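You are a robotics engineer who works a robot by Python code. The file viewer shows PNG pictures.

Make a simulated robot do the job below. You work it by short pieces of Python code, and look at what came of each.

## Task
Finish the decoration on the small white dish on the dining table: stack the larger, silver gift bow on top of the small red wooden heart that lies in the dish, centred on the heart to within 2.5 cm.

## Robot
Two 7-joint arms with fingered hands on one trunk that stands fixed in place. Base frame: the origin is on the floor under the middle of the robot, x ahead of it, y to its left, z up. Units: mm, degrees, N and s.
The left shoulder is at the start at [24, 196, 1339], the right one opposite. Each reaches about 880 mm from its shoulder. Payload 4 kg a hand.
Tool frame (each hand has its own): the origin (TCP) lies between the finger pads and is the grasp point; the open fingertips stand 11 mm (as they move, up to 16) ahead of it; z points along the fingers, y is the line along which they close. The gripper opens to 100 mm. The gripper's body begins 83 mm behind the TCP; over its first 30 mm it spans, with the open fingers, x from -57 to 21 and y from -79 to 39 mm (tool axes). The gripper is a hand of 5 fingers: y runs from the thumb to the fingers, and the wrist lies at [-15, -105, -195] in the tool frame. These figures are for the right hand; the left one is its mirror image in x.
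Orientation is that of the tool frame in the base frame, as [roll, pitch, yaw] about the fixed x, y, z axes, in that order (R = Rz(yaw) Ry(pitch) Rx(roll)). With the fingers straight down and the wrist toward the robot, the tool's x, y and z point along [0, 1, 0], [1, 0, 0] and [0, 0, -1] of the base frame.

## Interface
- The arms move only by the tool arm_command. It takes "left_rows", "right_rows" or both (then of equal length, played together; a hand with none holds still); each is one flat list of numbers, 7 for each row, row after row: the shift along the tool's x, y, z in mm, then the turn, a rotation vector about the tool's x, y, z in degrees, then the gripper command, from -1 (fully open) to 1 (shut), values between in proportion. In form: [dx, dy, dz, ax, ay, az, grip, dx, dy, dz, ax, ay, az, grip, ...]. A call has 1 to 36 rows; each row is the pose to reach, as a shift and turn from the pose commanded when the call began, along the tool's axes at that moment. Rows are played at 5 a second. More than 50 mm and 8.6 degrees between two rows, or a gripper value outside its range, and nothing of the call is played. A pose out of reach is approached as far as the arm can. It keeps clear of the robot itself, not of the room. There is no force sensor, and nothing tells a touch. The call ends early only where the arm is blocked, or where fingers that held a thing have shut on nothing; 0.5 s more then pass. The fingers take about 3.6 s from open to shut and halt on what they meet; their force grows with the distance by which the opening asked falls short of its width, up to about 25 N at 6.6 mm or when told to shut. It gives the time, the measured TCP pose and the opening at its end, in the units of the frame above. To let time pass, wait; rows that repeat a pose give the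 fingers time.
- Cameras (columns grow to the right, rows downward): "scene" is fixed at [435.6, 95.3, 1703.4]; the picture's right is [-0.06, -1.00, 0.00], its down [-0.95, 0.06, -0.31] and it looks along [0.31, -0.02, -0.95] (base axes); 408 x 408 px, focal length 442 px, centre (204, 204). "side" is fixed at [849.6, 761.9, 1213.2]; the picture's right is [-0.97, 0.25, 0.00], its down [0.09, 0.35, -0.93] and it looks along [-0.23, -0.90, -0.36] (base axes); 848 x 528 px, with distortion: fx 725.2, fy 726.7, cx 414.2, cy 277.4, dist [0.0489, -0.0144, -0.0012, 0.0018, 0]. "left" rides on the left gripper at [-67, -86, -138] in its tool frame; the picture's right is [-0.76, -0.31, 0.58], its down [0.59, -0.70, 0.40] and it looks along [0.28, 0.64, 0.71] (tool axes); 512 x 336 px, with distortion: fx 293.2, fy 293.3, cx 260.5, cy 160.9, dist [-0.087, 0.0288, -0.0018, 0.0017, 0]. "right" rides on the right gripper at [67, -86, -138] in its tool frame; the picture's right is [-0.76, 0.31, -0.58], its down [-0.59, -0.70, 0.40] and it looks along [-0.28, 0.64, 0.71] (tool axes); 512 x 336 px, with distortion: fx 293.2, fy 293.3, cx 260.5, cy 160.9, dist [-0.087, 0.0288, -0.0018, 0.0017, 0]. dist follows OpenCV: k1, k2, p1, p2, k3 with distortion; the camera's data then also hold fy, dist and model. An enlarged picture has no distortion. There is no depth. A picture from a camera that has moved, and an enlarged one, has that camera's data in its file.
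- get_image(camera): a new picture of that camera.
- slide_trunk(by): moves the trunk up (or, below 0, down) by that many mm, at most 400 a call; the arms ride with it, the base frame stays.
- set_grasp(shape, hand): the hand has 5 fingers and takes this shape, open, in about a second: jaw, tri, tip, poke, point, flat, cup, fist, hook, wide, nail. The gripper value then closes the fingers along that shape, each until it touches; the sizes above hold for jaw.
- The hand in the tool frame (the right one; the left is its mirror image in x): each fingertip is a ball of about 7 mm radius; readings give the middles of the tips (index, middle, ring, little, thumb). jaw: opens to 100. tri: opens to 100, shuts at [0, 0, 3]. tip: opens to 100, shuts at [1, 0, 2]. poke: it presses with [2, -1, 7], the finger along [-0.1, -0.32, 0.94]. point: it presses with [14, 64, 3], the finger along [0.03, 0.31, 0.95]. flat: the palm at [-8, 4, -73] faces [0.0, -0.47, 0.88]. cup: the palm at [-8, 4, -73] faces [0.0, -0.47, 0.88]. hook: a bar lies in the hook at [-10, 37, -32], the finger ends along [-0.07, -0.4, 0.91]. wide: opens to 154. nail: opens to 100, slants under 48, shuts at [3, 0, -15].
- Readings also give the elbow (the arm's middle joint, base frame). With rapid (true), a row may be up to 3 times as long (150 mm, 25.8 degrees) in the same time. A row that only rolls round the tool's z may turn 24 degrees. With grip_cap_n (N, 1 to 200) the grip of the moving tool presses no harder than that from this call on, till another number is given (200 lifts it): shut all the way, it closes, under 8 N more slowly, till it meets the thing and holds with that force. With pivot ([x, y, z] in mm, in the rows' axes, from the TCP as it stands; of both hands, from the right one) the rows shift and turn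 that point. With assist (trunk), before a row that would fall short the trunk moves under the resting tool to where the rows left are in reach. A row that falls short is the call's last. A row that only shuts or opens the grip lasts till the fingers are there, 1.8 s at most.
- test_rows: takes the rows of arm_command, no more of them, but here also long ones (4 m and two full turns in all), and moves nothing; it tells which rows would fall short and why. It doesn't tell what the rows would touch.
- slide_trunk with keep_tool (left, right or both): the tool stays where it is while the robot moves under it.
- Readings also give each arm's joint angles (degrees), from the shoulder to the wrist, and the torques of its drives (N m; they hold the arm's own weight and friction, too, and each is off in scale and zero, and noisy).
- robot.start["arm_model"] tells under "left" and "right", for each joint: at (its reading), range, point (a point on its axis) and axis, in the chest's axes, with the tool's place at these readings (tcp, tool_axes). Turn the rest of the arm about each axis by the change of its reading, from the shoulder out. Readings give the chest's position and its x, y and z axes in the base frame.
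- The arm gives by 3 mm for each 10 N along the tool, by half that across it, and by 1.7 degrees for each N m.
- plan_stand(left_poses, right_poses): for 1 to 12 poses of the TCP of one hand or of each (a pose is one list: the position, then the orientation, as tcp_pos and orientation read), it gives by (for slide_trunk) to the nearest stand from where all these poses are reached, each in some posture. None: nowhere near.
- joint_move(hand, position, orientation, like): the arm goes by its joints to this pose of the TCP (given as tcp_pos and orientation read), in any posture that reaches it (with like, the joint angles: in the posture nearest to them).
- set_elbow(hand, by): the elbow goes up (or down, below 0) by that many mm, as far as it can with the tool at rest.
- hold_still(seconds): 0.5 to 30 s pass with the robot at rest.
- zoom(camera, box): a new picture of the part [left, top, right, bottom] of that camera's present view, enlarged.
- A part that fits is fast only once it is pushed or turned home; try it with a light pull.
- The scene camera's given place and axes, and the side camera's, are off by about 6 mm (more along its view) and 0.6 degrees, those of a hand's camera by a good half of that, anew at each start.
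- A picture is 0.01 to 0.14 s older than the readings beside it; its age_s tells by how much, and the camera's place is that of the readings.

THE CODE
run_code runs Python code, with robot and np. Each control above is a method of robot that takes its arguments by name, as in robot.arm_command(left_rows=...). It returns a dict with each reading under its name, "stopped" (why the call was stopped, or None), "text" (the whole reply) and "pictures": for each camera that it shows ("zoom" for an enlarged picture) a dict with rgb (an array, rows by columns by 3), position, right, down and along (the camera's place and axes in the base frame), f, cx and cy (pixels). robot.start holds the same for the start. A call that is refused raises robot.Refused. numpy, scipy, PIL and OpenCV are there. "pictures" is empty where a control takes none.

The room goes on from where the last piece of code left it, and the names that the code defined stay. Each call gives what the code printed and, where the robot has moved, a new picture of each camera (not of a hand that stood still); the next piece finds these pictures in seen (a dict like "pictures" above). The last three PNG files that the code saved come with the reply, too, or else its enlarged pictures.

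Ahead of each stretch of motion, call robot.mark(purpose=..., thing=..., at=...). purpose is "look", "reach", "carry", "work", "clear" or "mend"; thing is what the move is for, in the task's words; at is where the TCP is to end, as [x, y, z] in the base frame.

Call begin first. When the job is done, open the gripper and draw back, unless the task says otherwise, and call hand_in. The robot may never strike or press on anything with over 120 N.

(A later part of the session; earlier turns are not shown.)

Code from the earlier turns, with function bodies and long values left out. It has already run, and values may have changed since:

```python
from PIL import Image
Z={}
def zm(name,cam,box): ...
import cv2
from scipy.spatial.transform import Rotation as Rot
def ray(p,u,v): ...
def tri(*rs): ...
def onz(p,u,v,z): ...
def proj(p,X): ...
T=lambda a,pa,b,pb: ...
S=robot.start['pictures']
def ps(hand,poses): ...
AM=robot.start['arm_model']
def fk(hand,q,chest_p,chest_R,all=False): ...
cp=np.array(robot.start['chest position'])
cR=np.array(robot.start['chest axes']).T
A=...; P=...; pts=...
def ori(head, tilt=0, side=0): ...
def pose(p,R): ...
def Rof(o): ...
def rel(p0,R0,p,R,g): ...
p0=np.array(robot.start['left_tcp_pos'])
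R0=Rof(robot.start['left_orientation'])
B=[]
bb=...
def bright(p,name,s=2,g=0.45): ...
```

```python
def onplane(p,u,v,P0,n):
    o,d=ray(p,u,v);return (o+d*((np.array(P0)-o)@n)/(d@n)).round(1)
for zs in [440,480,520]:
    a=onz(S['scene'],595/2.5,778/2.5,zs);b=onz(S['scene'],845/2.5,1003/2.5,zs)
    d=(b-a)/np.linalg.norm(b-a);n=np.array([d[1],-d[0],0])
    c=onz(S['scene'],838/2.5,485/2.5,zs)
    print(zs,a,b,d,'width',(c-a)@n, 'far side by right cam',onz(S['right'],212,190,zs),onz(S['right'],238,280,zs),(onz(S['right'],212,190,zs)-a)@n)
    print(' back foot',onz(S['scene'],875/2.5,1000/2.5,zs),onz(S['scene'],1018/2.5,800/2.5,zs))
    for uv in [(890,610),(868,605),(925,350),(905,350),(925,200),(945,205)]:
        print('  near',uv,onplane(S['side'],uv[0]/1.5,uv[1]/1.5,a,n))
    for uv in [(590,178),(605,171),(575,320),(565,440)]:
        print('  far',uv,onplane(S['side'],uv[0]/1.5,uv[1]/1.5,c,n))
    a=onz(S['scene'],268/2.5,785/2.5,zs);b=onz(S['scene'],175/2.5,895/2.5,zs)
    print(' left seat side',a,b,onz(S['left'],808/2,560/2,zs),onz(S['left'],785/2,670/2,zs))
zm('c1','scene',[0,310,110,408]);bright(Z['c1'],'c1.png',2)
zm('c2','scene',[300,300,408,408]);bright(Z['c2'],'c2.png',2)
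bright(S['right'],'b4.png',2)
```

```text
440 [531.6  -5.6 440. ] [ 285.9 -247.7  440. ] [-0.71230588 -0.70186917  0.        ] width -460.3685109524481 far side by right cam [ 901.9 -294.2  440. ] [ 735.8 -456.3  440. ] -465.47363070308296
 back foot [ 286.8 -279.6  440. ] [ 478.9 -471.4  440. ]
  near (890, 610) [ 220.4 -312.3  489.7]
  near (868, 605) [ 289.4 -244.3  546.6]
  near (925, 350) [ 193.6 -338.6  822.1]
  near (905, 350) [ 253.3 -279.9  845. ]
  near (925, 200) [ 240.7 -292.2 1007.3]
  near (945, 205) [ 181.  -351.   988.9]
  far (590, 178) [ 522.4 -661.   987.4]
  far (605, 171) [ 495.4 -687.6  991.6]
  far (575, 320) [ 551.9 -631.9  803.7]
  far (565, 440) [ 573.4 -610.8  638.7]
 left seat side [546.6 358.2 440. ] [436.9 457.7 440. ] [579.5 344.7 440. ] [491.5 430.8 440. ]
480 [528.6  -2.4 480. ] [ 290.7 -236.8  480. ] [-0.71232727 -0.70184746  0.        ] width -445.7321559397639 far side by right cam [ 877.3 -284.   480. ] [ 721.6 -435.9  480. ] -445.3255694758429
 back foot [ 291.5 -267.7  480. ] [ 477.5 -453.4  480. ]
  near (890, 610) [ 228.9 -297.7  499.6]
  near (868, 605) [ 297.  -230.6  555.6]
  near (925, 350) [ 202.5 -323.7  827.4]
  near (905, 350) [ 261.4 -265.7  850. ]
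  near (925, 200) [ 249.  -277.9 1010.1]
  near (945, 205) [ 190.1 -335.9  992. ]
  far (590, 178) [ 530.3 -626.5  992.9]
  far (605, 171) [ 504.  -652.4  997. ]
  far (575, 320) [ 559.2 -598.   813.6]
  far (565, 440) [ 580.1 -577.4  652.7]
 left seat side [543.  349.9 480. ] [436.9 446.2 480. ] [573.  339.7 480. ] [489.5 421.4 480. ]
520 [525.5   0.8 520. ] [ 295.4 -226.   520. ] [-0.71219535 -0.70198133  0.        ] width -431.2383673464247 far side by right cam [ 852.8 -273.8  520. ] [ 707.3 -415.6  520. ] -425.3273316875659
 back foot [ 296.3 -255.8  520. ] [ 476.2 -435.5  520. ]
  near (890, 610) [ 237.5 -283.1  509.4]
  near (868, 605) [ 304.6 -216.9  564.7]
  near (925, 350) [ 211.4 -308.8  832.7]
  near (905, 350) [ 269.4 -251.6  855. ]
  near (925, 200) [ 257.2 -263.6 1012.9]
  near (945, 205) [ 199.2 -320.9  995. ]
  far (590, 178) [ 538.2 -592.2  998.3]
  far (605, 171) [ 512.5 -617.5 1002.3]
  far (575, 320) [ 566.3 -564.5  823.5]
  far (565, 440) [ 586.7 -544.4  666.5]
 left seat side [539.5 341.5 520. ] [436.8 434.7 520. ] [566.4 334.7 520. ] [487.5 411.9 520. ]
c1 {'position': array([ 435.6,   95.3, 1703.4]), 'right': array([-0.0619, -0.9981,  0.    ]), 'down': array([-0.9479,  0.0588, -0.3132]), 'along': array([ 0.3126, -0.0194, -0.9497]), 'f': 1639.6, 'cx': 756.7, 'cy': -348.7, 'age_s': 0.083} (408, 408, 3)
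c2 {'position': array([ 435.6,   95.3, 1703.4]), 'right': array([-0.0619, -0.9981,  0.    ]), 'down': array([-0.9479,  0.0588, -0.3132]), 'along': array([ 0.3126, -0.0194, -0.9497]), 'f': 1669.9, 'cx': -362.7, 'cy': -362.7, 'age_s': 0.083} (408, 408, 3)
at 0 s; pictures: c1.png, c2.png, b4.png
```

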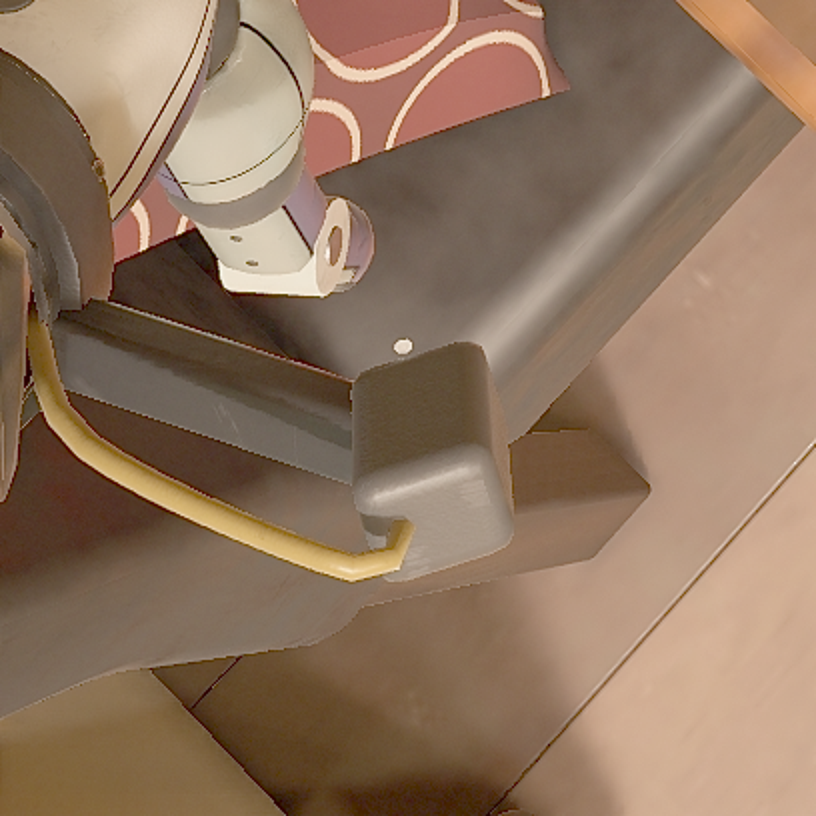

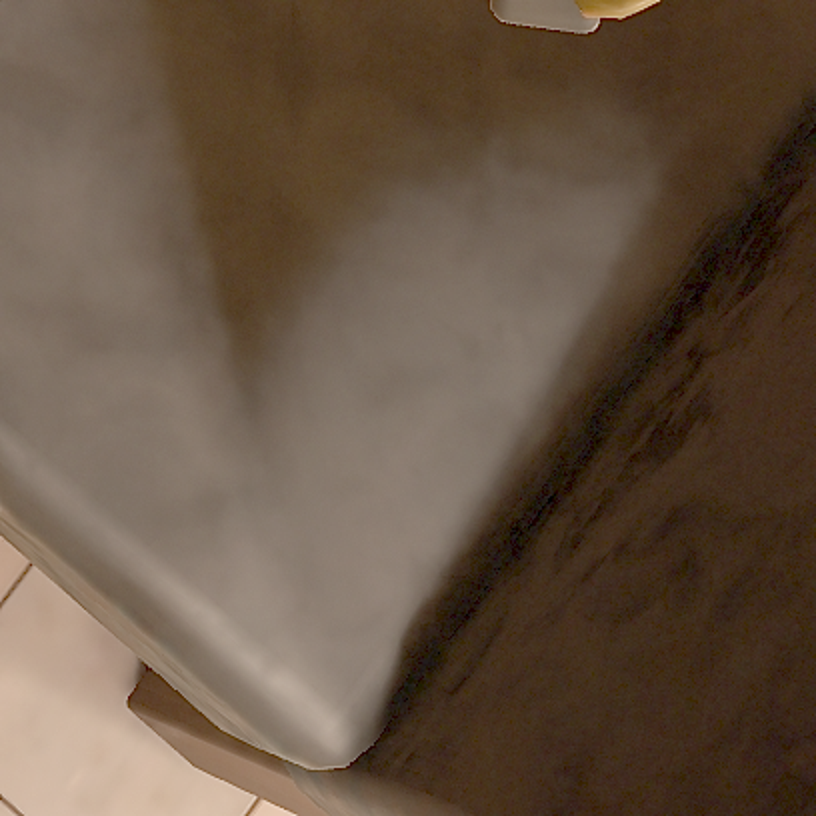

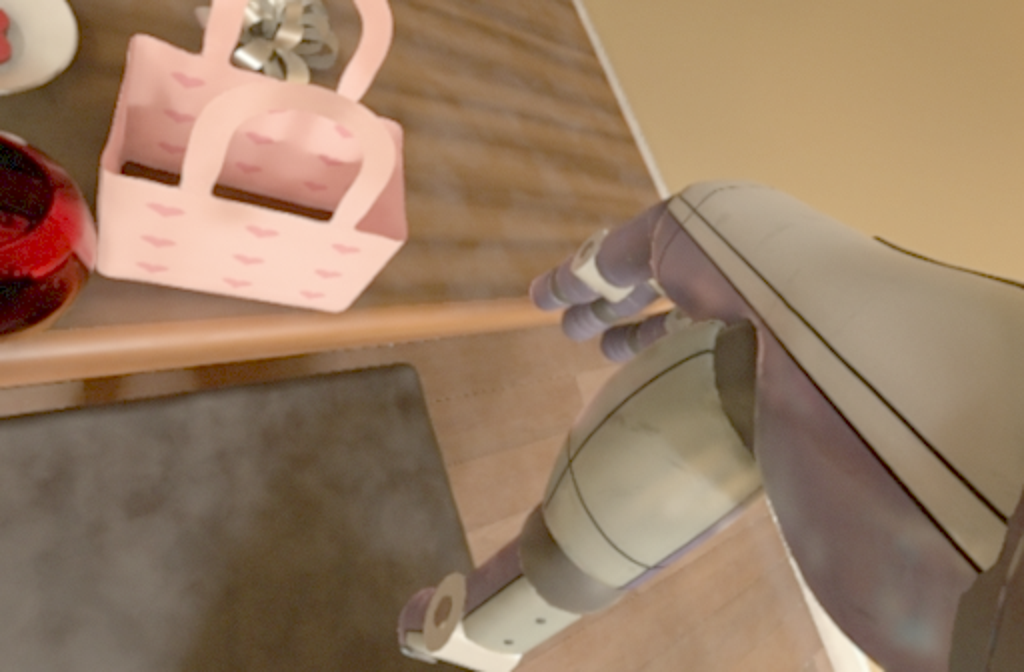

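```python
print('left junction',onz(Z['c1'],95,120,480),onz(Z['c1'],150,180,480),'side',onz(Z['c1'],401,62,400),onz(Z['c1'],257,220,400))
a=onz(Z['c1'],401,62,400);b=onz(Z['c1'],257,220,400);d=(b-a)/np.linalg.norm(b-a);n=np.array([d[1],-d[0],0]);print(d)
print('by left cam',onz(S['left'],808/2,560/2,400),onz(S['left'],785/2,670/2,400))
for uv in [(0,357),(0,295),(70,335),(170,245)]: print(uv,onplane(Z['c1'],*uv,a,n))
def back(foot,dback,dside):
    P=[]
    for z,f,r in [(500,0,85),(600,0,95),(700,10,105),(800,30,120),(850,40,125),(900,46,130),(950,54,136),(1005,60,140)]:
        for s in np.linspace(0,445,24):
            for t in np.linspace(f,r,6): P.append(np.r_[np.array(foot)+t*np.array(dback)+s*np.array(dside),z])
    return np.array(P)
CR=back([291,-237],[-.712,-.702],[.702,-.712]); CL=back([437,452],[-.73,.68],[.68,.73])
TB=np.array([np.r_[np.array([385,150])+s*np.array([.707,.707])+t*np.array([.707,-.707]),752] for s in range(0,500,15) for t in range(0,500,15) if s+t>20])
def segd(P,a,b):
    t=np.clip((P-a)@(b-a)/((b-a)@(b-a)),0,1);return np.linalg.norm(P-a-t[:,None]*(b-a),axis=1).min()
def elbow(Sh,W,sw,sg):
    D=W-Sh;L=np.linalg.norm(D);u=D/L;x=(L*L+344.5**2-318**2)/(2*L);r=np.sqrt(max(344.5**2-x*x,0))
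    dn=np.array([0,0,-1.]);dn-=u*(dn@u);dn/=np.linalg.norm(dn);o=np.cross(u,dn);o*=np.sign(o[1])*sg
    return Sh+u*x+r*(np.cos(np.radians(sw))*dn+np.sin(np.radians(sw))*o),L
SH={0:(24,1339),-200:(48,1139),-300:(72,1039),-400:(104,939)}
def chk(hand,p,R,bys=SH):
    sg=1 if hand=='left' else -1
    W=np.array(p)+R.apply([15*sg,-105,-195]);O=np.vstack([CR,CL,TB])
    for by in bys:
        Sh=np.array([SH[by][0],196*sg,SH[by][1]],float);out=[]
        for sw in [0,20,40,60,90]:
            E,L=elbow(Sh,W,sw,sg);out.append(int(min(segd(O,Sh,E),segd(O,E,W))))
        print(hand,by,W.round(),int(L),out)
RG=ori(5,4,-22)
chk('right',[715,-65,1335],ori(8,40))
chk('left',[735,60,980],RG)
chk('left',[860,8,772],RG,[-400]);chk('left',[701,98,787],RG,[-400])
print('cam at grasp',np.array([860,8,772])+RG.apply([-67,-86,-138]))
print(RG.apply([[-6,56,0],[11,57,4],[28,58,0],[43,54,-21],[0,-58,3]]).round(1))
```

```text
left junction [514.  566.4 480. ] [470.4 524.8 480. ] side [547.9 363.9 400. ] [438.9 471.2 400. ]
[-0.71264224  0.70152764  0.        ]
by left cam [586.1 349.7 400. ] [493.5 440.3 400. ]
(0, 357) [372.4 536.7 677.4]
(0, 295) [408.5 501.1 765.9]
(70, 335) [377.  532.1 588.2]
(170, 245) [426.4 483.5 554. ]
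right 0 [ 513. -108. 1417.] 503 [223, 203, 221, 270, 358]
right -200 [ 513. -108. 1417.] 548 [174, 156, 156, 174, 209]
right -300 [ 513. -108. 1417.] 587 [135, 118, 110, 115, 138]
right -400 [ 513. -108. 1417.] 635 [112, 98, 87, 81, 86]
left 0 [ 611.  136. 1147.] 620 [355, 325, 303, 296, 319]
left -200 [ 611.  136. 1147.] 566 [227, 241, 221, 190, 211]
left -300 [ 611.  136. 1147.] 552 [166, 181, 210, 173, 173]
left -400 [ 611.  136. 1147.] 551 [127, 137, 174, 173, 152]
left -400 [736.  84. 939.] 641 [105, 109, 124, 146, 187]
left -400 [577. 174. 954.] 473 [12, 51, 95, 103, 78]
cam at grasp [764.80899912 -10.79356594 918.67813481]
[[ 56.   -0.7   6.1]
 [ 56.4  13.7  -3.8]
 [ 56.1  31.   -6.4]
 [ 49.3  52.2   7.1]
 [-57.3  -6.1  -6.8]]
at 0 s; pictures: none, as the robot has not moved
```

```python
from scipy.spatial.transform import Slerp
from scipy.interpolate import CubicSpline
CMD={h:(np.array(robot.start[h+'_tcp_pos']),Rof(robot.start[h+'_orientation'])) for h in ['left','right']}
def ease(n):
    t=np.arange(1,n+1)/n
    return 0.35*t+0.65*(0.5-0.5*np.cos(np.pi*t))
def rows(hand,ctrl,R1,g0,g1,n):
    # Bezier path through control points, from the commanded pose
    from math import comb
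    p0,R0=CMD[hand];C=np.array([p0]+list(ctrl),float);k=len(C)-1
    sl=Slerp([0,1],Rot.concatenate([R0,R1]));out=[]
    for s in ease(n):
        s=min(s,1.)
        p=sum(comb(k,i)*s**i*(1-s)**(k-i)*C[i] for i in range(k+1))
        out+=rel(p0,R0,p,sl(s),g0+(g1-g0)*s)
    return [float(v) for v in out]
def show(r):
    global last
    last=r;print(r['stopped']);print(r['text'])
RG=ori(0,5,-28);RP=ori(8,40)
PL=np.array([735,45,980.]);PR=np.array([685,-55,1360.])
chk('right',PR,RP);chk('left',PL,RG)
GO=-0.68
L=rows('left',[PL],RG,-1,GO,13);Rr=rows('right',[PR],RP,-1,-1,13)
t=robot.test_rows(left_rows=L,right_rows=Rr);print(t['text'])
if t['text'].startswith('every row'):
    robot.mark(purpose='reach',thing='silver gift bow',at=[860,8,775])
    r=robot.set_grasp(shape='wide',hand='left');print(r['left_fingertips'],r['left_width'])
    show(robot.arm_command(left_rows=L,right_rows=Rr))
    CMD['left']=(PL,RG);CMD['right']=(PR,RP)
```

```text
right 0 [ 483.  -98. 1442.] 480 [232, 210, 228, 279, 365]
right -200 [ 483.  -98. 1442.] 539 [183, 166, 165, 182, 214]
right -300 [ 483.  -98. 1442.] 583 [143, 127, 119, 123, 144]
right -400 [ 483.  -98. 1442.] 637 [117, 105, 96, 91, 95]
left 0 [ 616.  150. 1135.] 627 [349, 322, 303, 297, 316]
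left -200 [ 616.  150. 1135.] 569 [224, 240, 216, 185, 204]
left -300 [ 616.  150. 1135.] 554 [160, 177, 203, 166, 165]
left -400 [ 616.  150. 1135.] 550 [118, 130, 169, 163, 142]
every row is in reach
left fingertips at the last pose, as now bent (base frame): [[789.0, 39.0, 989.0], [792.0, 52.0, 978.0], [794.0, 69.0, 973.0], [788.0, 92.0, 984.0], [677.0, 43.0, 974.0]]
right fingertips at the last pose, as now bent (base frame): [[724.0, -44.0, 1396.0], [730.0, -60.0, 1394.0], [730.0, -77.0, 1397.0], [716.0, -94.0, 1411.0], [641.0, -61.0, 1321.0]]
[[-5.5, 82.1, -18.7], [10.9, 82.8, -14.4], [28.4, 81.7, -15.7], [45.4, 72.1, -37.6], [0.8, -84.5, -12.7]] 151.6
None
time_s: 4.2
left_tcp_pos: [734.3, 44.1, 981.4]
left_orientation: [174.3, 27.6, 87.2]
left_width: 129.4
left_shape: wide
left_fingertips: [[-6.7, 68.1, -9.1], [10.8, 70.6, -6.4], [27.3, 71.9, -9.2], [44.7, 66.7, -32.9], [0.5, -66.9, -0.7]]
left_joint angles: [50.5, 4.9, -23.0, 48.9, 36.7, -47.9, 16.4]
left_joint torques: [19.39, 0.01, 2.14, 6.92, 0.12, 0.89, 0.01]
left_elbow: [303.3, 214.4, 1135.2]
right_tcp_pos: [683.4, -54.1, 1358.3]
right_orientation: [140.2, 0.0, 98.0]
right_width: 99.9
right_shape: jaw
right_fingertips: [[5.3, 54.9, 0.1], [-11.4, 56.5, 4.5], [-27.8, 57.0, -0.4], [-43.1, 52.6, -20.7], [0.6, -58.3, 2.7]]
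right_joint angles: [64.1, 13.7, -31.3, 98.1, 11.2, -75.5, 29.5]
right_joint torques: [15.47, 0.45, 4.84, 2.92, -0.66, 0.95, -0.01]
right_elbow: [338.8, -261.0, 1210.5]
left joints allow a turn about the tool's z of: [30.0, -60.0]
right joints allow a turn about the tool's z of: [110.0, -140.0]
trunk travel left (down, up): [-535.0, 211.0]
chest position: [4.5, 0.4, 1339.0]
chest axes: [[0.9999, 0.0, -0.0136], [0.0, 1.0, 0.0001], [0.0136, -0.0001, 0.9999]]
at 4 s; pictures: scene, right, left, side
```

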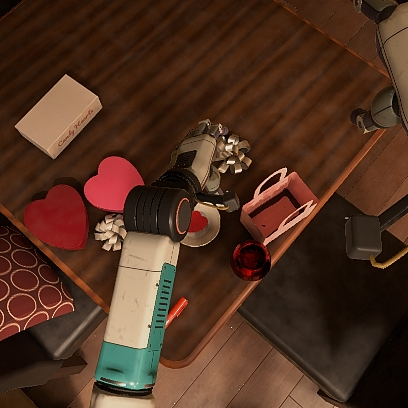

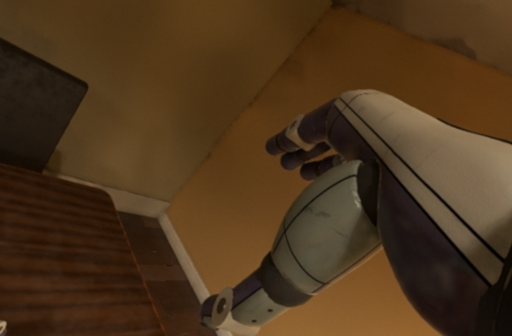

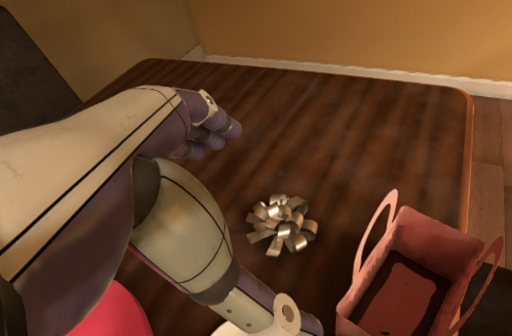

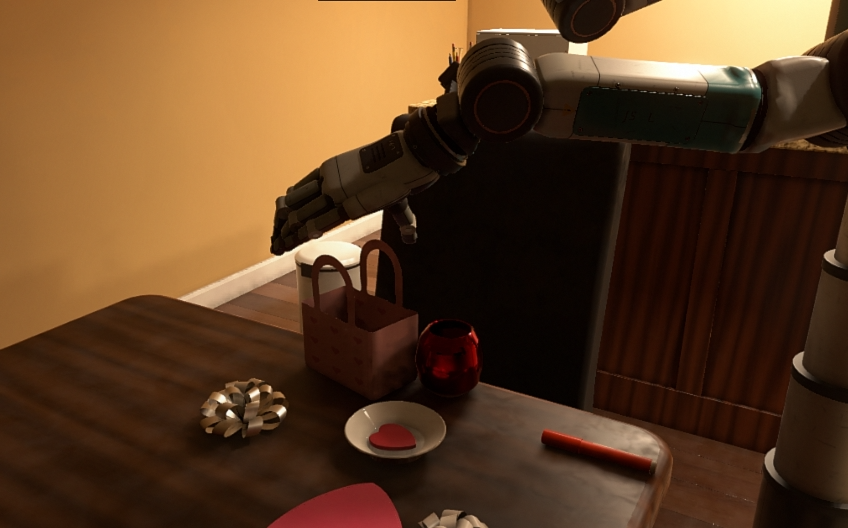

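```python
V1=dict(seen)
robot.mark(purpose='reach',thing='silver gift bow',at=[860,8,775])
show(robot.slide_trunk(by=-400,keep_tool='both'))
zm('l2','left',[225,185,340,265])
```

```text
None
time_s: 10.8
left_tcp_pos: [734.8, 44.4, 980.5]
left_orientation: [174.3, 27.6, 87.3]
left_width: 129.9
left_shape: wide
left_fingertips: [[-6.4, 70.3, -9.8], [9.9, 71.6, -5.0], [27.3, 71.9, -9.2], [44.7, 66.7, -32.9], [-0.5, -74.2, -4.5]]
left_joint angles: [92.9, 7.3, -18.0, 78.4, 37.0, -98.5, 38.7]
left_joint torques: [19.25, -0.19, 2.85, 3.87, -0.05, 0.98, -0.02]
left_elbow: [445.0, 234.7, 881.7]
right_tcp_pos: [684.5, -55.0, 1359.0]
right_orientation: [140.0, 0.2, 98.0]
right_width: 99.9
right_shape: jaw
right_fingertips: [[5.3, 54.9, 0.1], [-11.4, 56.5, 4.5], [-27.8, 57.0, -0.4], [-43.1, 52.6, -20.7], [0.6, -58.3, 2.7]]
right_joint angles: [141.2, -1.5, -22.0, 42.1, 22.6, -85.6, 13.4]
right_joint torques: [13.43, 2.23, 1.58, 2.65, -0.33, 1.06, 0.0]
right_elbow: [373.1, -176.2, 1150.6]
trunk travel left (down, up): [-135.0, 611.0]
chest position: [86.2, 0.6, 940.2]
chest axes: [[0.9577, 0.0, -0.2878], [0.0, 1.0, 0.0], [0.2878, 0.0, 0.9577]]
l2 {'position': array([ 635.7,   49.8, 1126.1]), 'right': array([-0.2921, -0.9385, -0.1842]), 'down': array([-0.6441,  0.3353, -0.6875]), 'along': array([ 0.707 , -0.0823, -0.7024]), 'f': 1192.6, 'cx': 164.8, 'cy': -98.4, 'age_s': 0.107} (333, 512, 3)
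at 11 s; pictures: scene, side, l2.png
```

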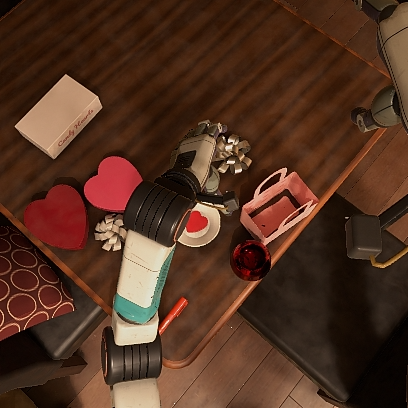

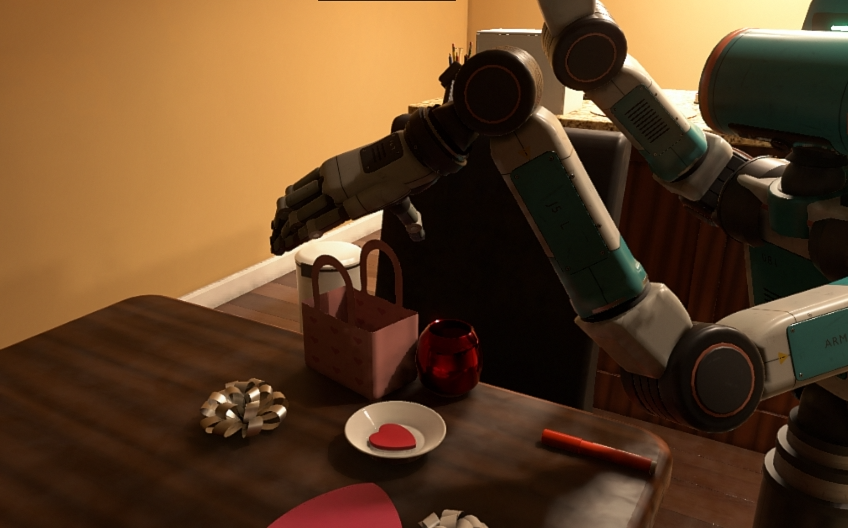

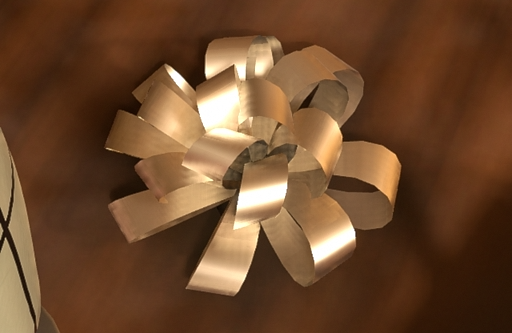

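```python
pairs=[((56,213),(108,206)),((70,257),(129,243)),((67,151),(105,148)),((93,114),(119,110)),((110,98),(132,92)),((153,76),(166,64)),((113,315),(186,288)),((157,335),(234,296)),((224,121),(235,65)),((174,278),(234,229)),((351,258),(401,168))]
for a,b in pairs: print(a,b,T('s3',a,'l2',b))
print('handle',tri(ray(V1['left'],396,190),ray(Z['s4'],236,40)))
print('bag corner',tri(ray(V1['left'],404,206),ray(Z['s4'],263,51)),tri(ray(V1['left'],404,206),ray(Z['d2'],172,216)))
print('bag corner2',tri(ray(V1['left'],338,304),ray(Z['s4'],106,157)),tri(ray(V1['left'],338,304),ray(Z['d2'],375,305)),tri(ray(V1['left'],338,304),ray(Z['l1'],436,55)))
print('heart',T('l1',(279,289),'s1',(109,327)),T('l1',(279,289),'d1',(690,320)),T('l1',(291,227),'s1',(150,280)),T('l1',(291,227),'d1',(582,284)))
# table height by plane sweep
def ortho(p,z,xr,yr,res=1.):
    xs=np.arange(xr[1],xr[0],-res);ys=np.arange(yr[1],yr[0],-res)
    X,Y=np.meshgrid(xs,ys,indexing='ij');uv=proj(p,np.stack([X.ravel(),Y.ravel(),np.full(X.size,z)],1)).reshape(*X.shape,2).astype(np.float32)
    return cv2.remap(p['rgb'],uv[...,0],uv[...,1],cv2.INTER_CUBIC)
ims=[]
for z in [762,770,778]:
    row=[]
    for k in ['s3','l2','l1','d3']:
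        im=ortho(Z[k],z,(790,930),(-62,78),0.45).copy()
        c=(int(70/.45),int(70/.45));cv2.circle(im,c,int(50/.45),(0,255,0),1);cv2.drawMarker(im,c,(0,255,0));row.append(im)
    ims.append(np.hstack(row))
Image.fromarray(np.vstack(ims)).save('o.png')
zm('d4','side',[255,150,445,270]);im=(255*(Z['d4']['rgb']/255.)**.5).astype(np.uint8)
tips=np.array(last['left_tcp_pos'])+Rof(last['left_orientation']).apply(last['left_fingertips'])
for u,v in proj(Z['d4'],tips): cv2.circle(im,(int(u),int(v)),int(7*Z['d4']['f']/750),(0,255,0),1)
Image.fromarray(im).save('d4.png')
zm('s5','scene',[170,110,300,240]);im=(255*(Z['s5']['rgb']/255.)**.5).astype(np.uint8);im=cv2.resize(im,None,fx=2,fy=2)
for u,v in proj(Z['s5'],np.vstack([tips,Z['l2']['position']])): cv2.circle(im,(int(2*u),int(2*v)),int(14*Z['s5']['f']/780),(0,255,0),1)
Image.fromarray(im).save('s5.png')
```

```text
(56, 213) (108, 206) (array([839.4,  64. , 811.4]), [3.7, 3.7])
(70, 257) (129, 243) (array([818.7,  60.9, 822.2]), [3.7, 3.7])
(67, 151) (105, 148) (array([865.5,  59.2, 802.9]), [4.2, 4.2])
(93, 114) (119, 110) (array([880.4,  50.2, 799.3]), [4.8, 4.8])
(110, 98) (132, 92) (array([888. ,  44. , 795.6]), [4.7, 4.7])
(153, 76) (166, 64) (array([899.6,  28.9, 788.1]), [5.0, 5.0])
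(113, 315) (186, 288) (array([792.3,  49.6, 835.7]), [3.9, 3.9])
(157, 335) (234, 296) (array([782.6,  37.7, 841.2]), [4.7, 4.7])
(224, 121) (235, 65) (array([872.1,   8.6, 808.9]), [5.2, 5.2])
(174, 278) (234, 229) (array([810.9,  29.9, 820.7]), [4.9, 4.9])
(351, 258) (401, 168) (array([857.5, -40.5, 729.7]), [5.2, 5.2])
handle (array([768.8, -85.7, 895.3]), [3.0, 3.0])
bag corner (array([ 787.6, -120.5,  824.2]), [2.2, 2.2]) (array([ 774.5, -104.1,  851.5]), [1.4, 1.4])
bag corner2 (array([750. , -16. , 711.9]), [1.1, 1.1]) (array([707.6,   6.7, 851. ]), [4.7, 4.7]) (array([714.7,   3.5, 842.2]), [0.1, 0.1])
heart (array([687. , 120.2, 761.9]), [5.5, 5.5]) (array([684.1, 127.7, 772.8]), [1.9, 1.9]) (array([721. ,  86.5, 763. ]), [4.7, 4.7]) (array([717. ,  94.1, 772.5]), [2.2, 2.2])
d4 {'position': array([ 849.6,  761.9, 1213.2]), 'right': array([-0.9678,  0.2518,  0.    ]), 'down': array([ 0.0906,  0.3481, -0.9331]), 'along': array([-0.2349, -0.903 , -0.3597]), 'f': 3196.5, 'cx': 706.5, 'cy': 559.1, 'age_s': 0.096} (527, 848, 3)
s5 {'position': array([ 435.6,   95.3, 1703.4]), 'right': array([-0.0619, -0.9981,  0.    ]), 'down': array([-0.9479,  0.0588, -0.3132]), 'along': array([ 0.3126, -0.0194, -0.9497]), 'f': 1387.3, 'cx': 106.7, 'cy': 295.0, 'age_s': 0.107} (408, 408, 3)
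at 11 s; pictures: o.png, d4.png, s5.png
```

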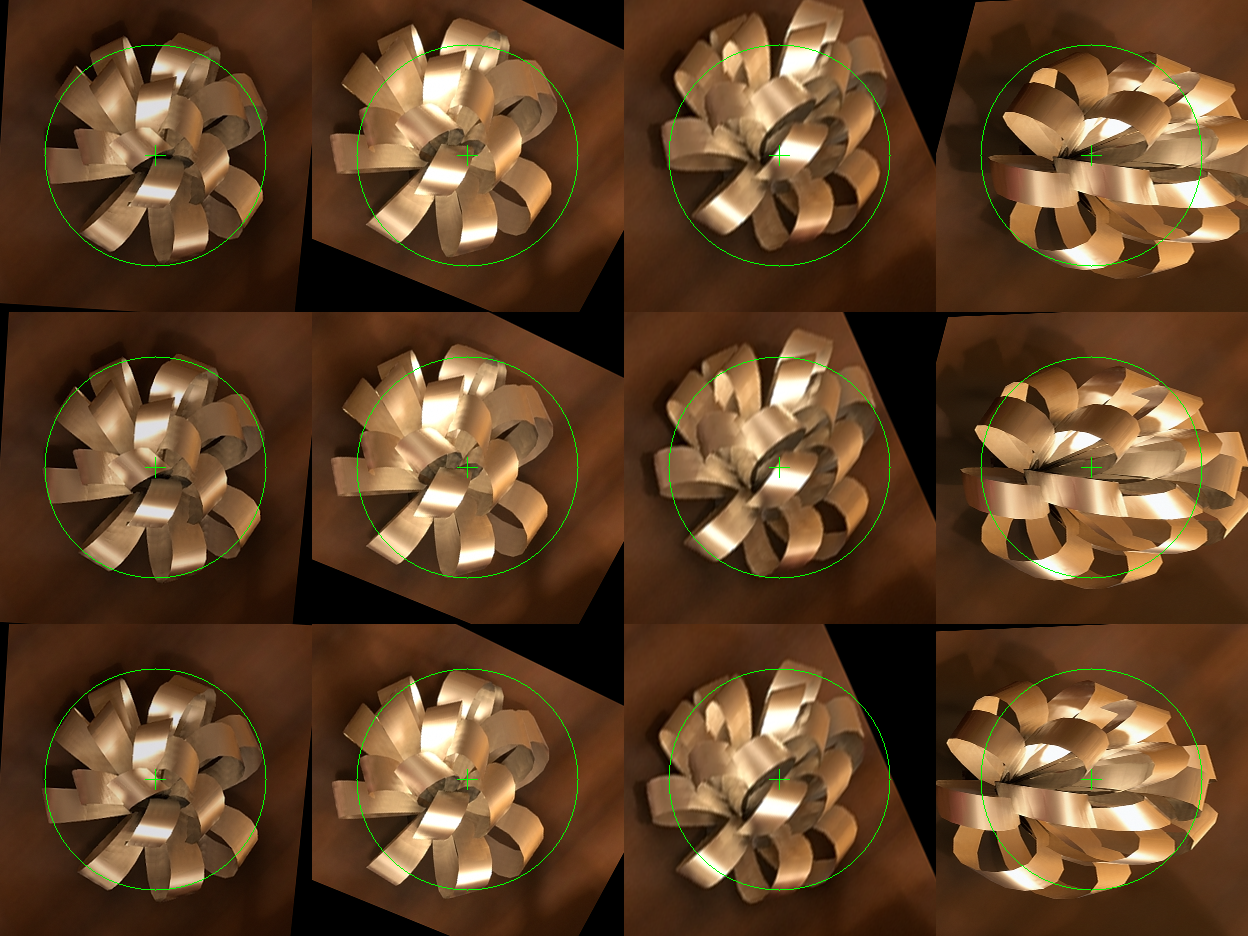

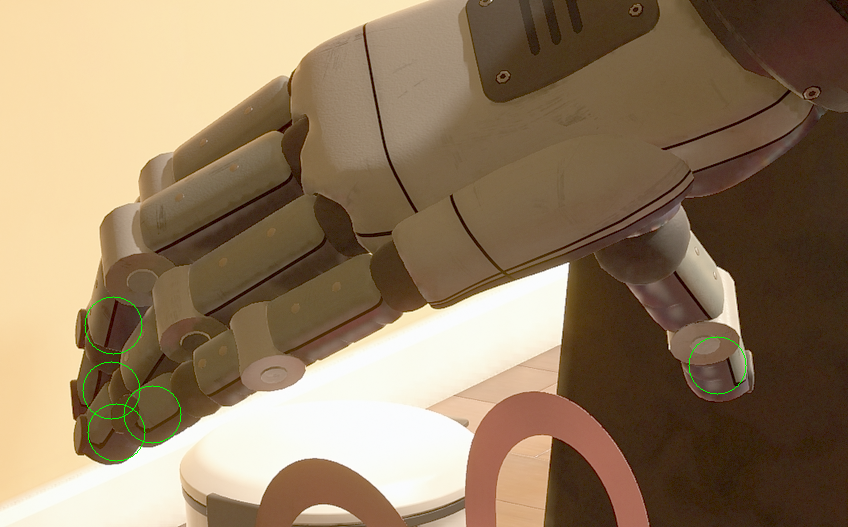

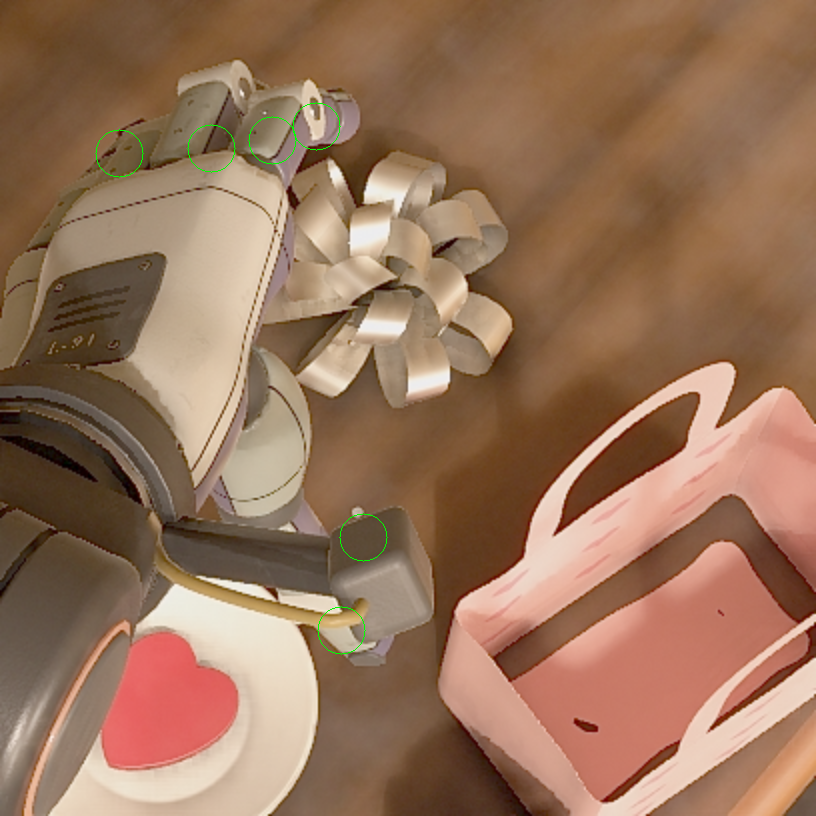

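```python
from scipy.optimize import least_squares
Z['v1']=V1['left'];Z['l0']=S['left'];Z['s0']=S['scene'];Z['d0']=S['side']
def heartc(k,seed):
    a=Z[k]['rgb'].astype(float);m=((a[...,0]>2.6*a[...,1])&(a[...,0]>85)).astype(np.uint8)
    n,lab,st,c=cv2.connectedComponentsWithStats(m);i=lab[seed[1],seed[0]];return tuple(c[i])
OB={'hc':[('s1',heartc('s1',(135,296))),('d1',heartc('d1',(622,295))),('l1',heartc('l1',(290,255)))],
'notch':[('s1',(150,280)),('d1',(582,284)),('l1',(291,227))],
'bag1':[('s4',(106,157)),('d2',(375,305)),('l1',(436,55)),('v1',(338,304))],
'bag2':[('s4',(263,51)),('d2',(172,216)),('v1',(404,206))],
'inner1':[('s3',(174,278)),('l2',(234,229))],
'inner2':[('s3',(224,121)),('l2',(235,65))],
'A1':[('s3',(56,213)),('l2',(108,206)),('d3',(441,375))],
'A2':[('s3',(70,257)),('l2',(129,243)),('d3',(530,400))],
'B1':[('s3',(67,151)),('l2',(105,148)),('d3',(300,420))],
'B2':[('s3',(93,114)),('l2',(119,110)),('d3',(220,405))],
'pen':[('s0',(184,299)),('d0',(543,437)),('l0',(510,199))]}
print(OB['hc'])
KN=[('s5',(168,58),tips[0]),('s5',(182.5,320),tips[4]),('d4',(110,436),tips[2]),('d4',(716,373),tips[4])]
tl=np.array(robot.start['left_tcp_pos'])+Rof(robot.start['left_orientation']).apply(robot.start['left_fingertips'])
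tr=np.array(robot.start['right_tcp_pos'])+Rof(robot.start['right_orientation']).apply(robot.start['right_fingertips'])
KN+=[('h2',(111,60),tl[0]),('h3',(274,97),tr[0]),('h1',(323,483),tr[4]),('l0',(243,145),tl[0])]
RIM={'s1':[(56,298),(206,297),(131,226),(131,369)],'d1':[(479,277),(778,278),(628,194),(630,362)],'l1':[(192,257),(395,232),(318,174),(270,321)]}
def cam(k,x):
    p=dict(Z[k]);i=0 if (k[0]=='s' or k in('h2','h3','c1','c2')) else 1 if (k[0]=='d' or k=='h1') else 2
    e=x[6*i:6*i+6];M=np.array([p['right'],p['down'],p['along']]).T
    p['position']=p['position']+M@e[:3];M=M@Rot.from_rotvec(e[3:],degrees=True).as_matrix()
    p['right'],p['down'],p['along']=M.T;return p
names=list(OB);X0=np.concatenate([np.zeros(18),[700,105,778,56]]+[tri(*[ray(Z[k],*uv) for k,uv in OB[n]])[0] for n in names])
def res(x):
    r=[x[0:3]/4,x[3:6]/.4,x[6:9]/4,x[9:12]/.4,x[12:15]/2.2,x[15:18]/.22]
    for j,n in enumerate(names):
        for k,uv in OB[n]:
            o,d=ray(cam(k,x),*uv);r.append(np.cross(x[22+3*j:25+3*j]-o,d)/(0.7 if n in('hc','notch') else 1.8))
    for k,uv,P in KN:
        o,d=ray(cam(k,x),*uv);r.append(np.cross(P-o,d)/2)
    for k in RIM:
        for uv in RIM[k]:
            o,d=ray(cam(k,x),*uv);P=o+d*(x[20]-o[2])/d[2];r.append([(np.linalg.norm(P[:2]-x[18:20])-x[21])/.8])
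    return np.concatenate(r)
sol=least_squares(res,X0,loss='soft_l1');XC=sol.x
print(sol.cost,XC[:18].round(2).reshape(3,6));print('dish',XC[18:22].round(1))
for j,n in enumerate(names):print(n,XC[22+3*j:25+3*j].round(1))
C=lambda k:cam(k,XC)
T2=lambda a,pa,b,pb: tri(ray(C(a),*pa),ray(C(b),*pb))
print('bag bottom',T2('s4',(99,195),'d2',(375,499)),'handle',T2('s4',(195,62),'d2',(245,85)))
from scipy.ndimage import gaussian_filter as gf
def hp(im):
    g=np.log(im.astype(float).sum(2)+10);g=gf(g,1.5)-gf(g,12);return (g-g.mean())/g.std()
for xr,yr in [((930,1050),(-150,100)),((760,900),(90,190))]:
  for k in ['s0','v1' if xr[0]>900 else 'l0']:
    sc=[(hp(ortho(C(k),z,xr,yr))*hp(ortho(C('d0'),z,xr,yr))).mean() for z in range(735,775)]
    print('table',k,735+int(np.argmax(sc)),round(max(sc),2))
ims=[]
for k in ['s3','l2','d3']:
    im=ortho(C(k),772,(790,930),(-55,85),0.35).copy()
    c=(200,200);cv2.circle(im,c,int(50/.35),(0,255,0),1);cv2.drawMarker(im,c,(0,255,0));ims.append(im)
Image.fromarray(np.hstack(ims)).save('o.png')
```

```text
[('s1', (np.float64(134.0), np.float64(297.37031947784266))), ('d1', (np.float64(621.4881855935844), np.float64(298.3245023628813))), ('l1', (np.float64(288.95018069179145), np.float64(251.21837893649973)))]
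12.133228712246932 [[ 0.02 -1.31  7.92 -0.12 -0.48  0.2 ]
 [ 0.19 -1.29  0.81  0.02  0.   -0.01]
 [ 0.84  2.58 -0.96  0.01  0.19  0.03]]
dish [699.9 106.5 782.7  55.1]
hc [702.2 104.1 770.4]
notch [714.9  91.9 771.3]
bag1 [704.7   8.  851.2]
bag2 [ 772.7 -104.9  851.7]
inner1 [825.9  31.4 785.5]
inner2 [874.5  11.5 800.1]
A1 [851.9  67.5 785.4]
A2 [838.9  64.6 777.5]
B1 [877.3  62.6 778.1]
B2 [890.7  53.4 777.6]
pen [542.  138.7 766.1]
bag bottom (array([704.7,   6.9, 760.1]), [0.0, 0.0]) handle (array([741.5, -44.8, 930.2]), [3.9, 3.9])
table s0 761 0.97
table v1 759 0.92
table s0 763 0.35
table l0 761 0.05
at 11 s; pictures: o.png
```

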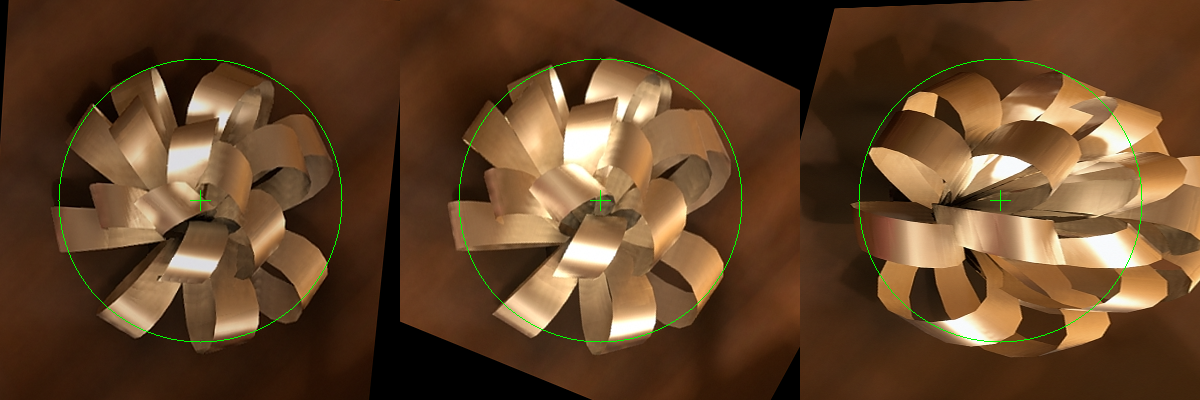

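```python
RG=ori(-3,4,-24);PG=np.array([856,14,788.])
chk('left',PG,RG,[-400]);print('cam',PG+RG.apply([-67,-86,-138]))
L=rows('left',[[830,32,935],[857,15,880],PG],RG,GO,GO,13)
t=robot.test_rows(left_rows=L);print(t['text'])
if t['text'].startswith('every row'):
    robot.mark(purpose='reach',thing='silver gift bow',at=PG.tolist())
    r=robot.set_elbow(hand='left',by=70);print(r['stopped'],r['left_elbow'],r['left_tcp_pos'],r['left_joint angles'])
    t=robot.test_rows(left_rows=L);print(t['text'])
    if t['text'].startswith('every row') and not r['stopped']:
        show(robot.arm_command(left_rows=L));CMD['left']=(PG,RG)
        zm('d5','side',[165,330,345,460])
```

```text
left -400 [744. 113. 952.] 645 [120, 124, 137, 157, 194]
cam [759.38085931  13.97873706 934.94809015]
every row is in reach
left fingertips at the last pose, as now bent (base frame): [[924.0, 8.0, 806.0], [928.0, 22.0, 795.0], [929.0, 38.0, 792.0], [924.0, 63.0, 806.0], [782.0, 19.0, 789.0]]
None [423.4, 322.1, 949.2] [735.3, 44.2, 980.6] [106.6, 25.6, -51.7, 78.2, 65.3, -79.8, 53.7]
every row is in reach
left fingertips at the last pose, as now bent (base frame): [[924.0, 8.0, 806.0], [928.0, 22.0, 795.0], [929.0, 38.0, 792.0], [924.0, 63.0, 806.0], [782.0, 19.0, 789.0]]
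None
time_s: 16.2
left_tcp_pos: [856.5, 13.4, 789.0]
left_orientation: [175.9, 23.9, 85.3]
left_width: 129.9
left_shape: wide
left_fingertips: [[-6.4, 70.3, -9.8], [9.9, 71.6, -5.0], [27.3, 71.9, -9.2], [44.7, 66.7, -32.9], [-0.5, -74.2, -4.5]]
left_joint angles: [98.6, 7.8, -55.6, 38.5, 62.6, -56.7, 28.0]
left_joint torques: [22.58, -0.58, 4.56, 3.78, 0.11, 0.99, -0.07]
left_elbow: [447.3, 218.7, 898.2]
right_tcp_pos: [684.4, -54.8, 1358.6]
right_orientation: [140.0, 0.1, 98.0]
right_width: 99.9
right_shape: jaw
right_fingertips: [[5.3, 54.9, 0.1], [-11.4, 56.5, 4.5], [-27.8, 57.0, -0.4], [-43.1, 52.6, -20.7], [0.6, -58.3, 2.7]]
right_joint angles: [142.0, -1.6, -22.0, 41.3, 22.6, -85.5, 13.2]
right_joint torques: [13.81, 1.76, 1.47, 2.09, -0.3, 1.08, -0.01]
right_elbow: [370.3, -176.9, 1151.7]
left joints allow a turn about the tool's z of: [20.0, -30.0]
trunk travel left (down, up): [-135.0, 611.0]
chest position: [87.8, 0.0, 936.7]
chest axes: [[0.9566, 0.0, -0.2915], [0.0, 1.0, 0.0], [0.2915, 0.0, 0.9566]]
d5 {'position': array([ 849.6,  761.9, 1213.2]), 'right': array([-0.9678,  0.2518,  0.    ]), 'down': array([ 0.0906,  0.3481, -0.9331]), 'along': array([-0.2349, -0.903 , -0.3597]), 'f': 2950.7, 'cx': 1069.7, 'cy': -213.3, 'age_s': 0.106} (527, 848, 3)
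at 16 s; pictures: scene, left, side, d5.png
```

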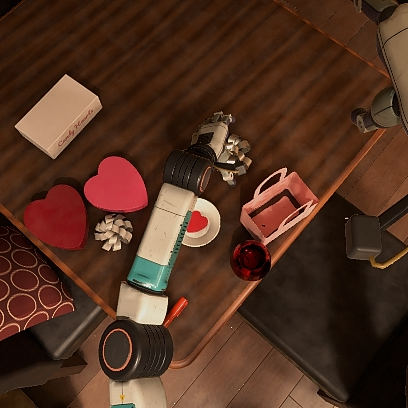

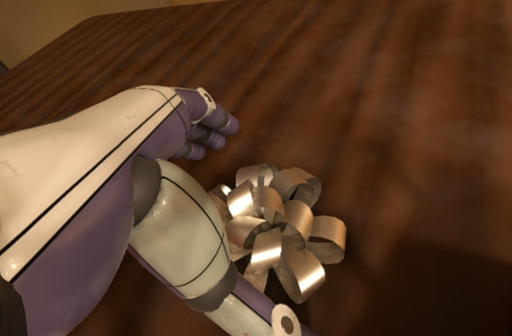

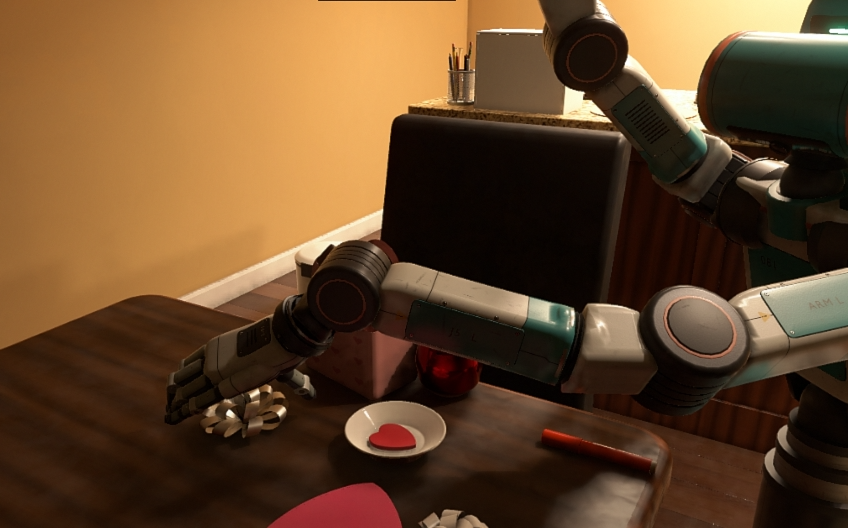

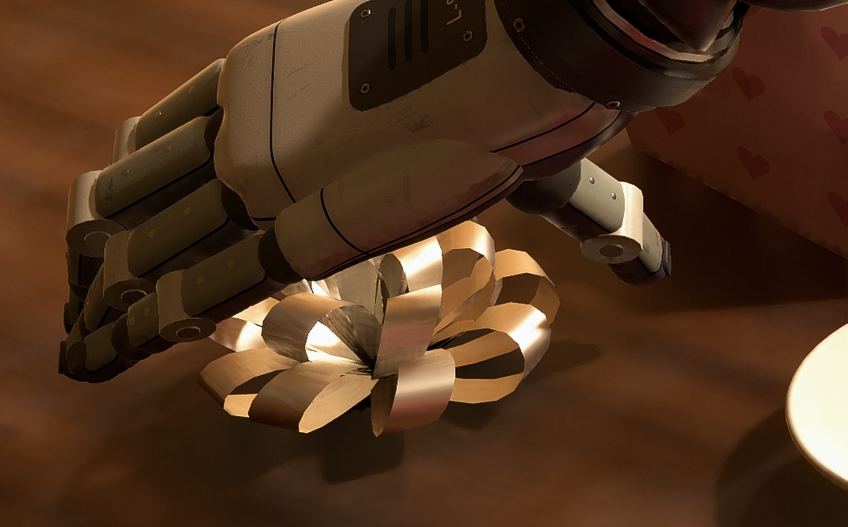

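```python
Z['v2']=seen['left']
zm('l3','left',[170,100,400,336])
ims=[]
for z in [774,781]:
    row=[]
    for k in ['s3','l2','l3']:
        im=ortho(C(k),z,(786,926),(-55,85),0.35).copy()
        c=(200,200);cv2.circle(im,c,int(50/.35),(0,255,0),1);cv2.drawMarker(im,c,(0,255,0))
        for P in np.array(last['left_tcp_pos'])+Rof(last['left_orientation']).apply([[-6,56,0],[11,57,4],[28,58,0],[43,54,-21],[0,-58,3]]):
            cv2.circle(im,(int((85-P[1])/.35),int((926-P[0])/.35)),20,(0,200,255),1)
        row.append(im)
    ims.append(np.hstack(row))
Image.fromarray(np.vstack(ims)).save('o.png')
```

```text
l3 {'position': array([758.9,  13. , 935.9]), 'right': array([-0.3398, -0.9096, -0.2388]), 'down': array([-0.6408,  0.4098, -0.6492]), 'along': array([ 0.6884, -0.0676, -0.7222]), 'f': 397.5, 'cx': 221.2, 'cy': 83.9, 'age_s': 0.085} (333, 512, 3)
at 16 s; pictures: l3.png, o.png
```

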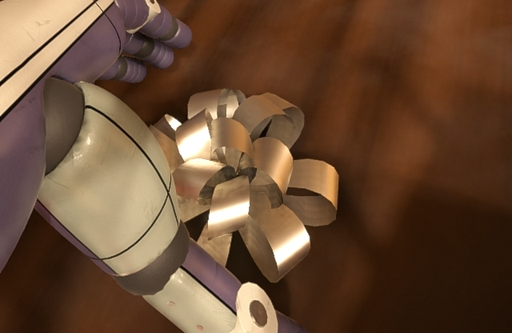

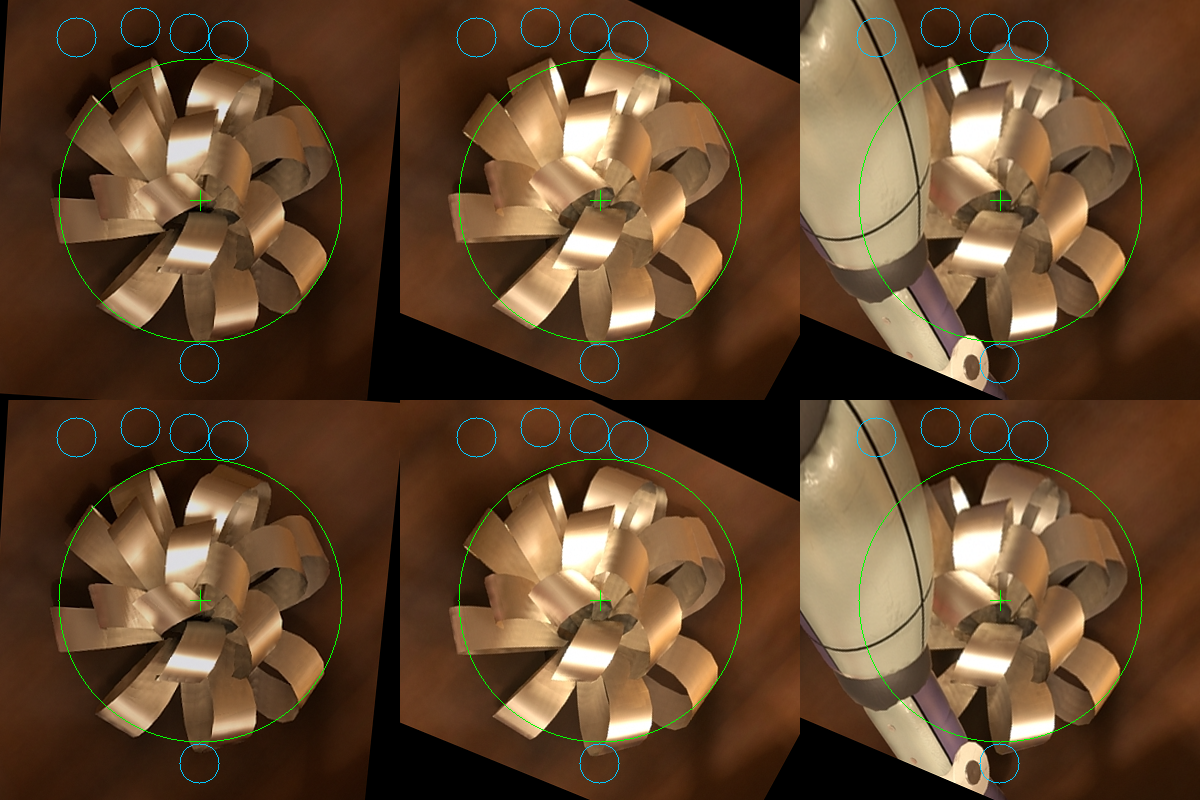

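```python
PG2=np.array([855,14,786.])
robot.mark(purpose='reach',thing='silver gift bow',at=PG2.tolist())
L=rows('left',[PG2],RG,GO,-0.4,2)
L+=L[-7:-1]+[1.]
show(robot.arm_command(left_rows=L,grip_cap_n=5));CMD['left']=(PG2,RG)
zm('d5','side',[165,330,345,460]);zm('l3','left',[170,100,400,336])
```

```text
None
time_s: 21.2
left_tcp_pos: [853.9, 13.6, 789.9]
left_orientation: [175.9, 23.9, 85.3]
left_width: 84.5
left_shape: wide
left_fingertips: [[-6.7, 40.8, 3.7], [11.6, 48.9, 4.1], [27.1, 47.2, 1.0], [42.7, 38.6, -13.5], [-1.3, -55.6, 3.5]]
left_joint angles: [98.3, 8.1, -55.6, 39.2, 62.4, -56.8, 28.4]
left_joint torques: [21.33, -0.07, 3.61, 3.13, -0.06, 0.6, -0.1]
left_elbow: [448.0, 222.0, 900.9]
right_tcp_pos: [684.1, -54.8, 1358.7]
right_orientation: [140.0, 0.1, 98.0]
right_width: 99.9
right_shape: jaw
right_fingertips: [[5.3, 54.9, 0.1], [-11.4, 56.5, 4.5], [-27.8, 57.0, -0.4], [-43.1, 52.6, -20.7], [0.6, -58.3, 2.7]]
right_joint angles: [142.0, -1.6, -22.0, 41.3, 22.6, -85.5, 13.2]
right_joint torques: [13.42, 2.06, 1.24, 2.55, -0.29, 1.01, -0.04]
right_elbow: [370.3, -176.9, 1151.7]
left joints allow a turn about the tool's z of: [20.0, -40.0]
trunk travel left (down, up): [-135.0, 611.0]
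chest position: [87.6, 0.0, 936.8]
chest axes: [[0.9567, 0.0, -0.2912], [0.0, 1.0, 0.0], [0.2912, 0.0, 0.9567]]
d5 {'position': array([ 849.6,  761.9, 1213.2]), 'right': array([-0.9678,  0.2518,  0.    ]), 'down': array([ 0.0906,  0.3481, -0.9331]), 'along': array([-0.2349, -0.903 , -0.3597]), 'f': 2950.7, 'cx': 1069.7, 'cy': -213.3, 'age_s': 0.087} (527, 848, 3)
l3 {'position': array([757.5,  12.9, 935.9]), 'right': array([-0.3389, -0.9096, -0.2402]), 'down': array([-0.6419,  0.4102, -0.6478]), 'along': array([ 0.6878, -0.0654, -0.723 ]), 'f': 397.5, 'cx': 221.2, 'cy': 83.9, 'age_s': 0.099} (333, 512, 3)
at 21 s; pictures: scene, left, side, d5.png, l3.png
```

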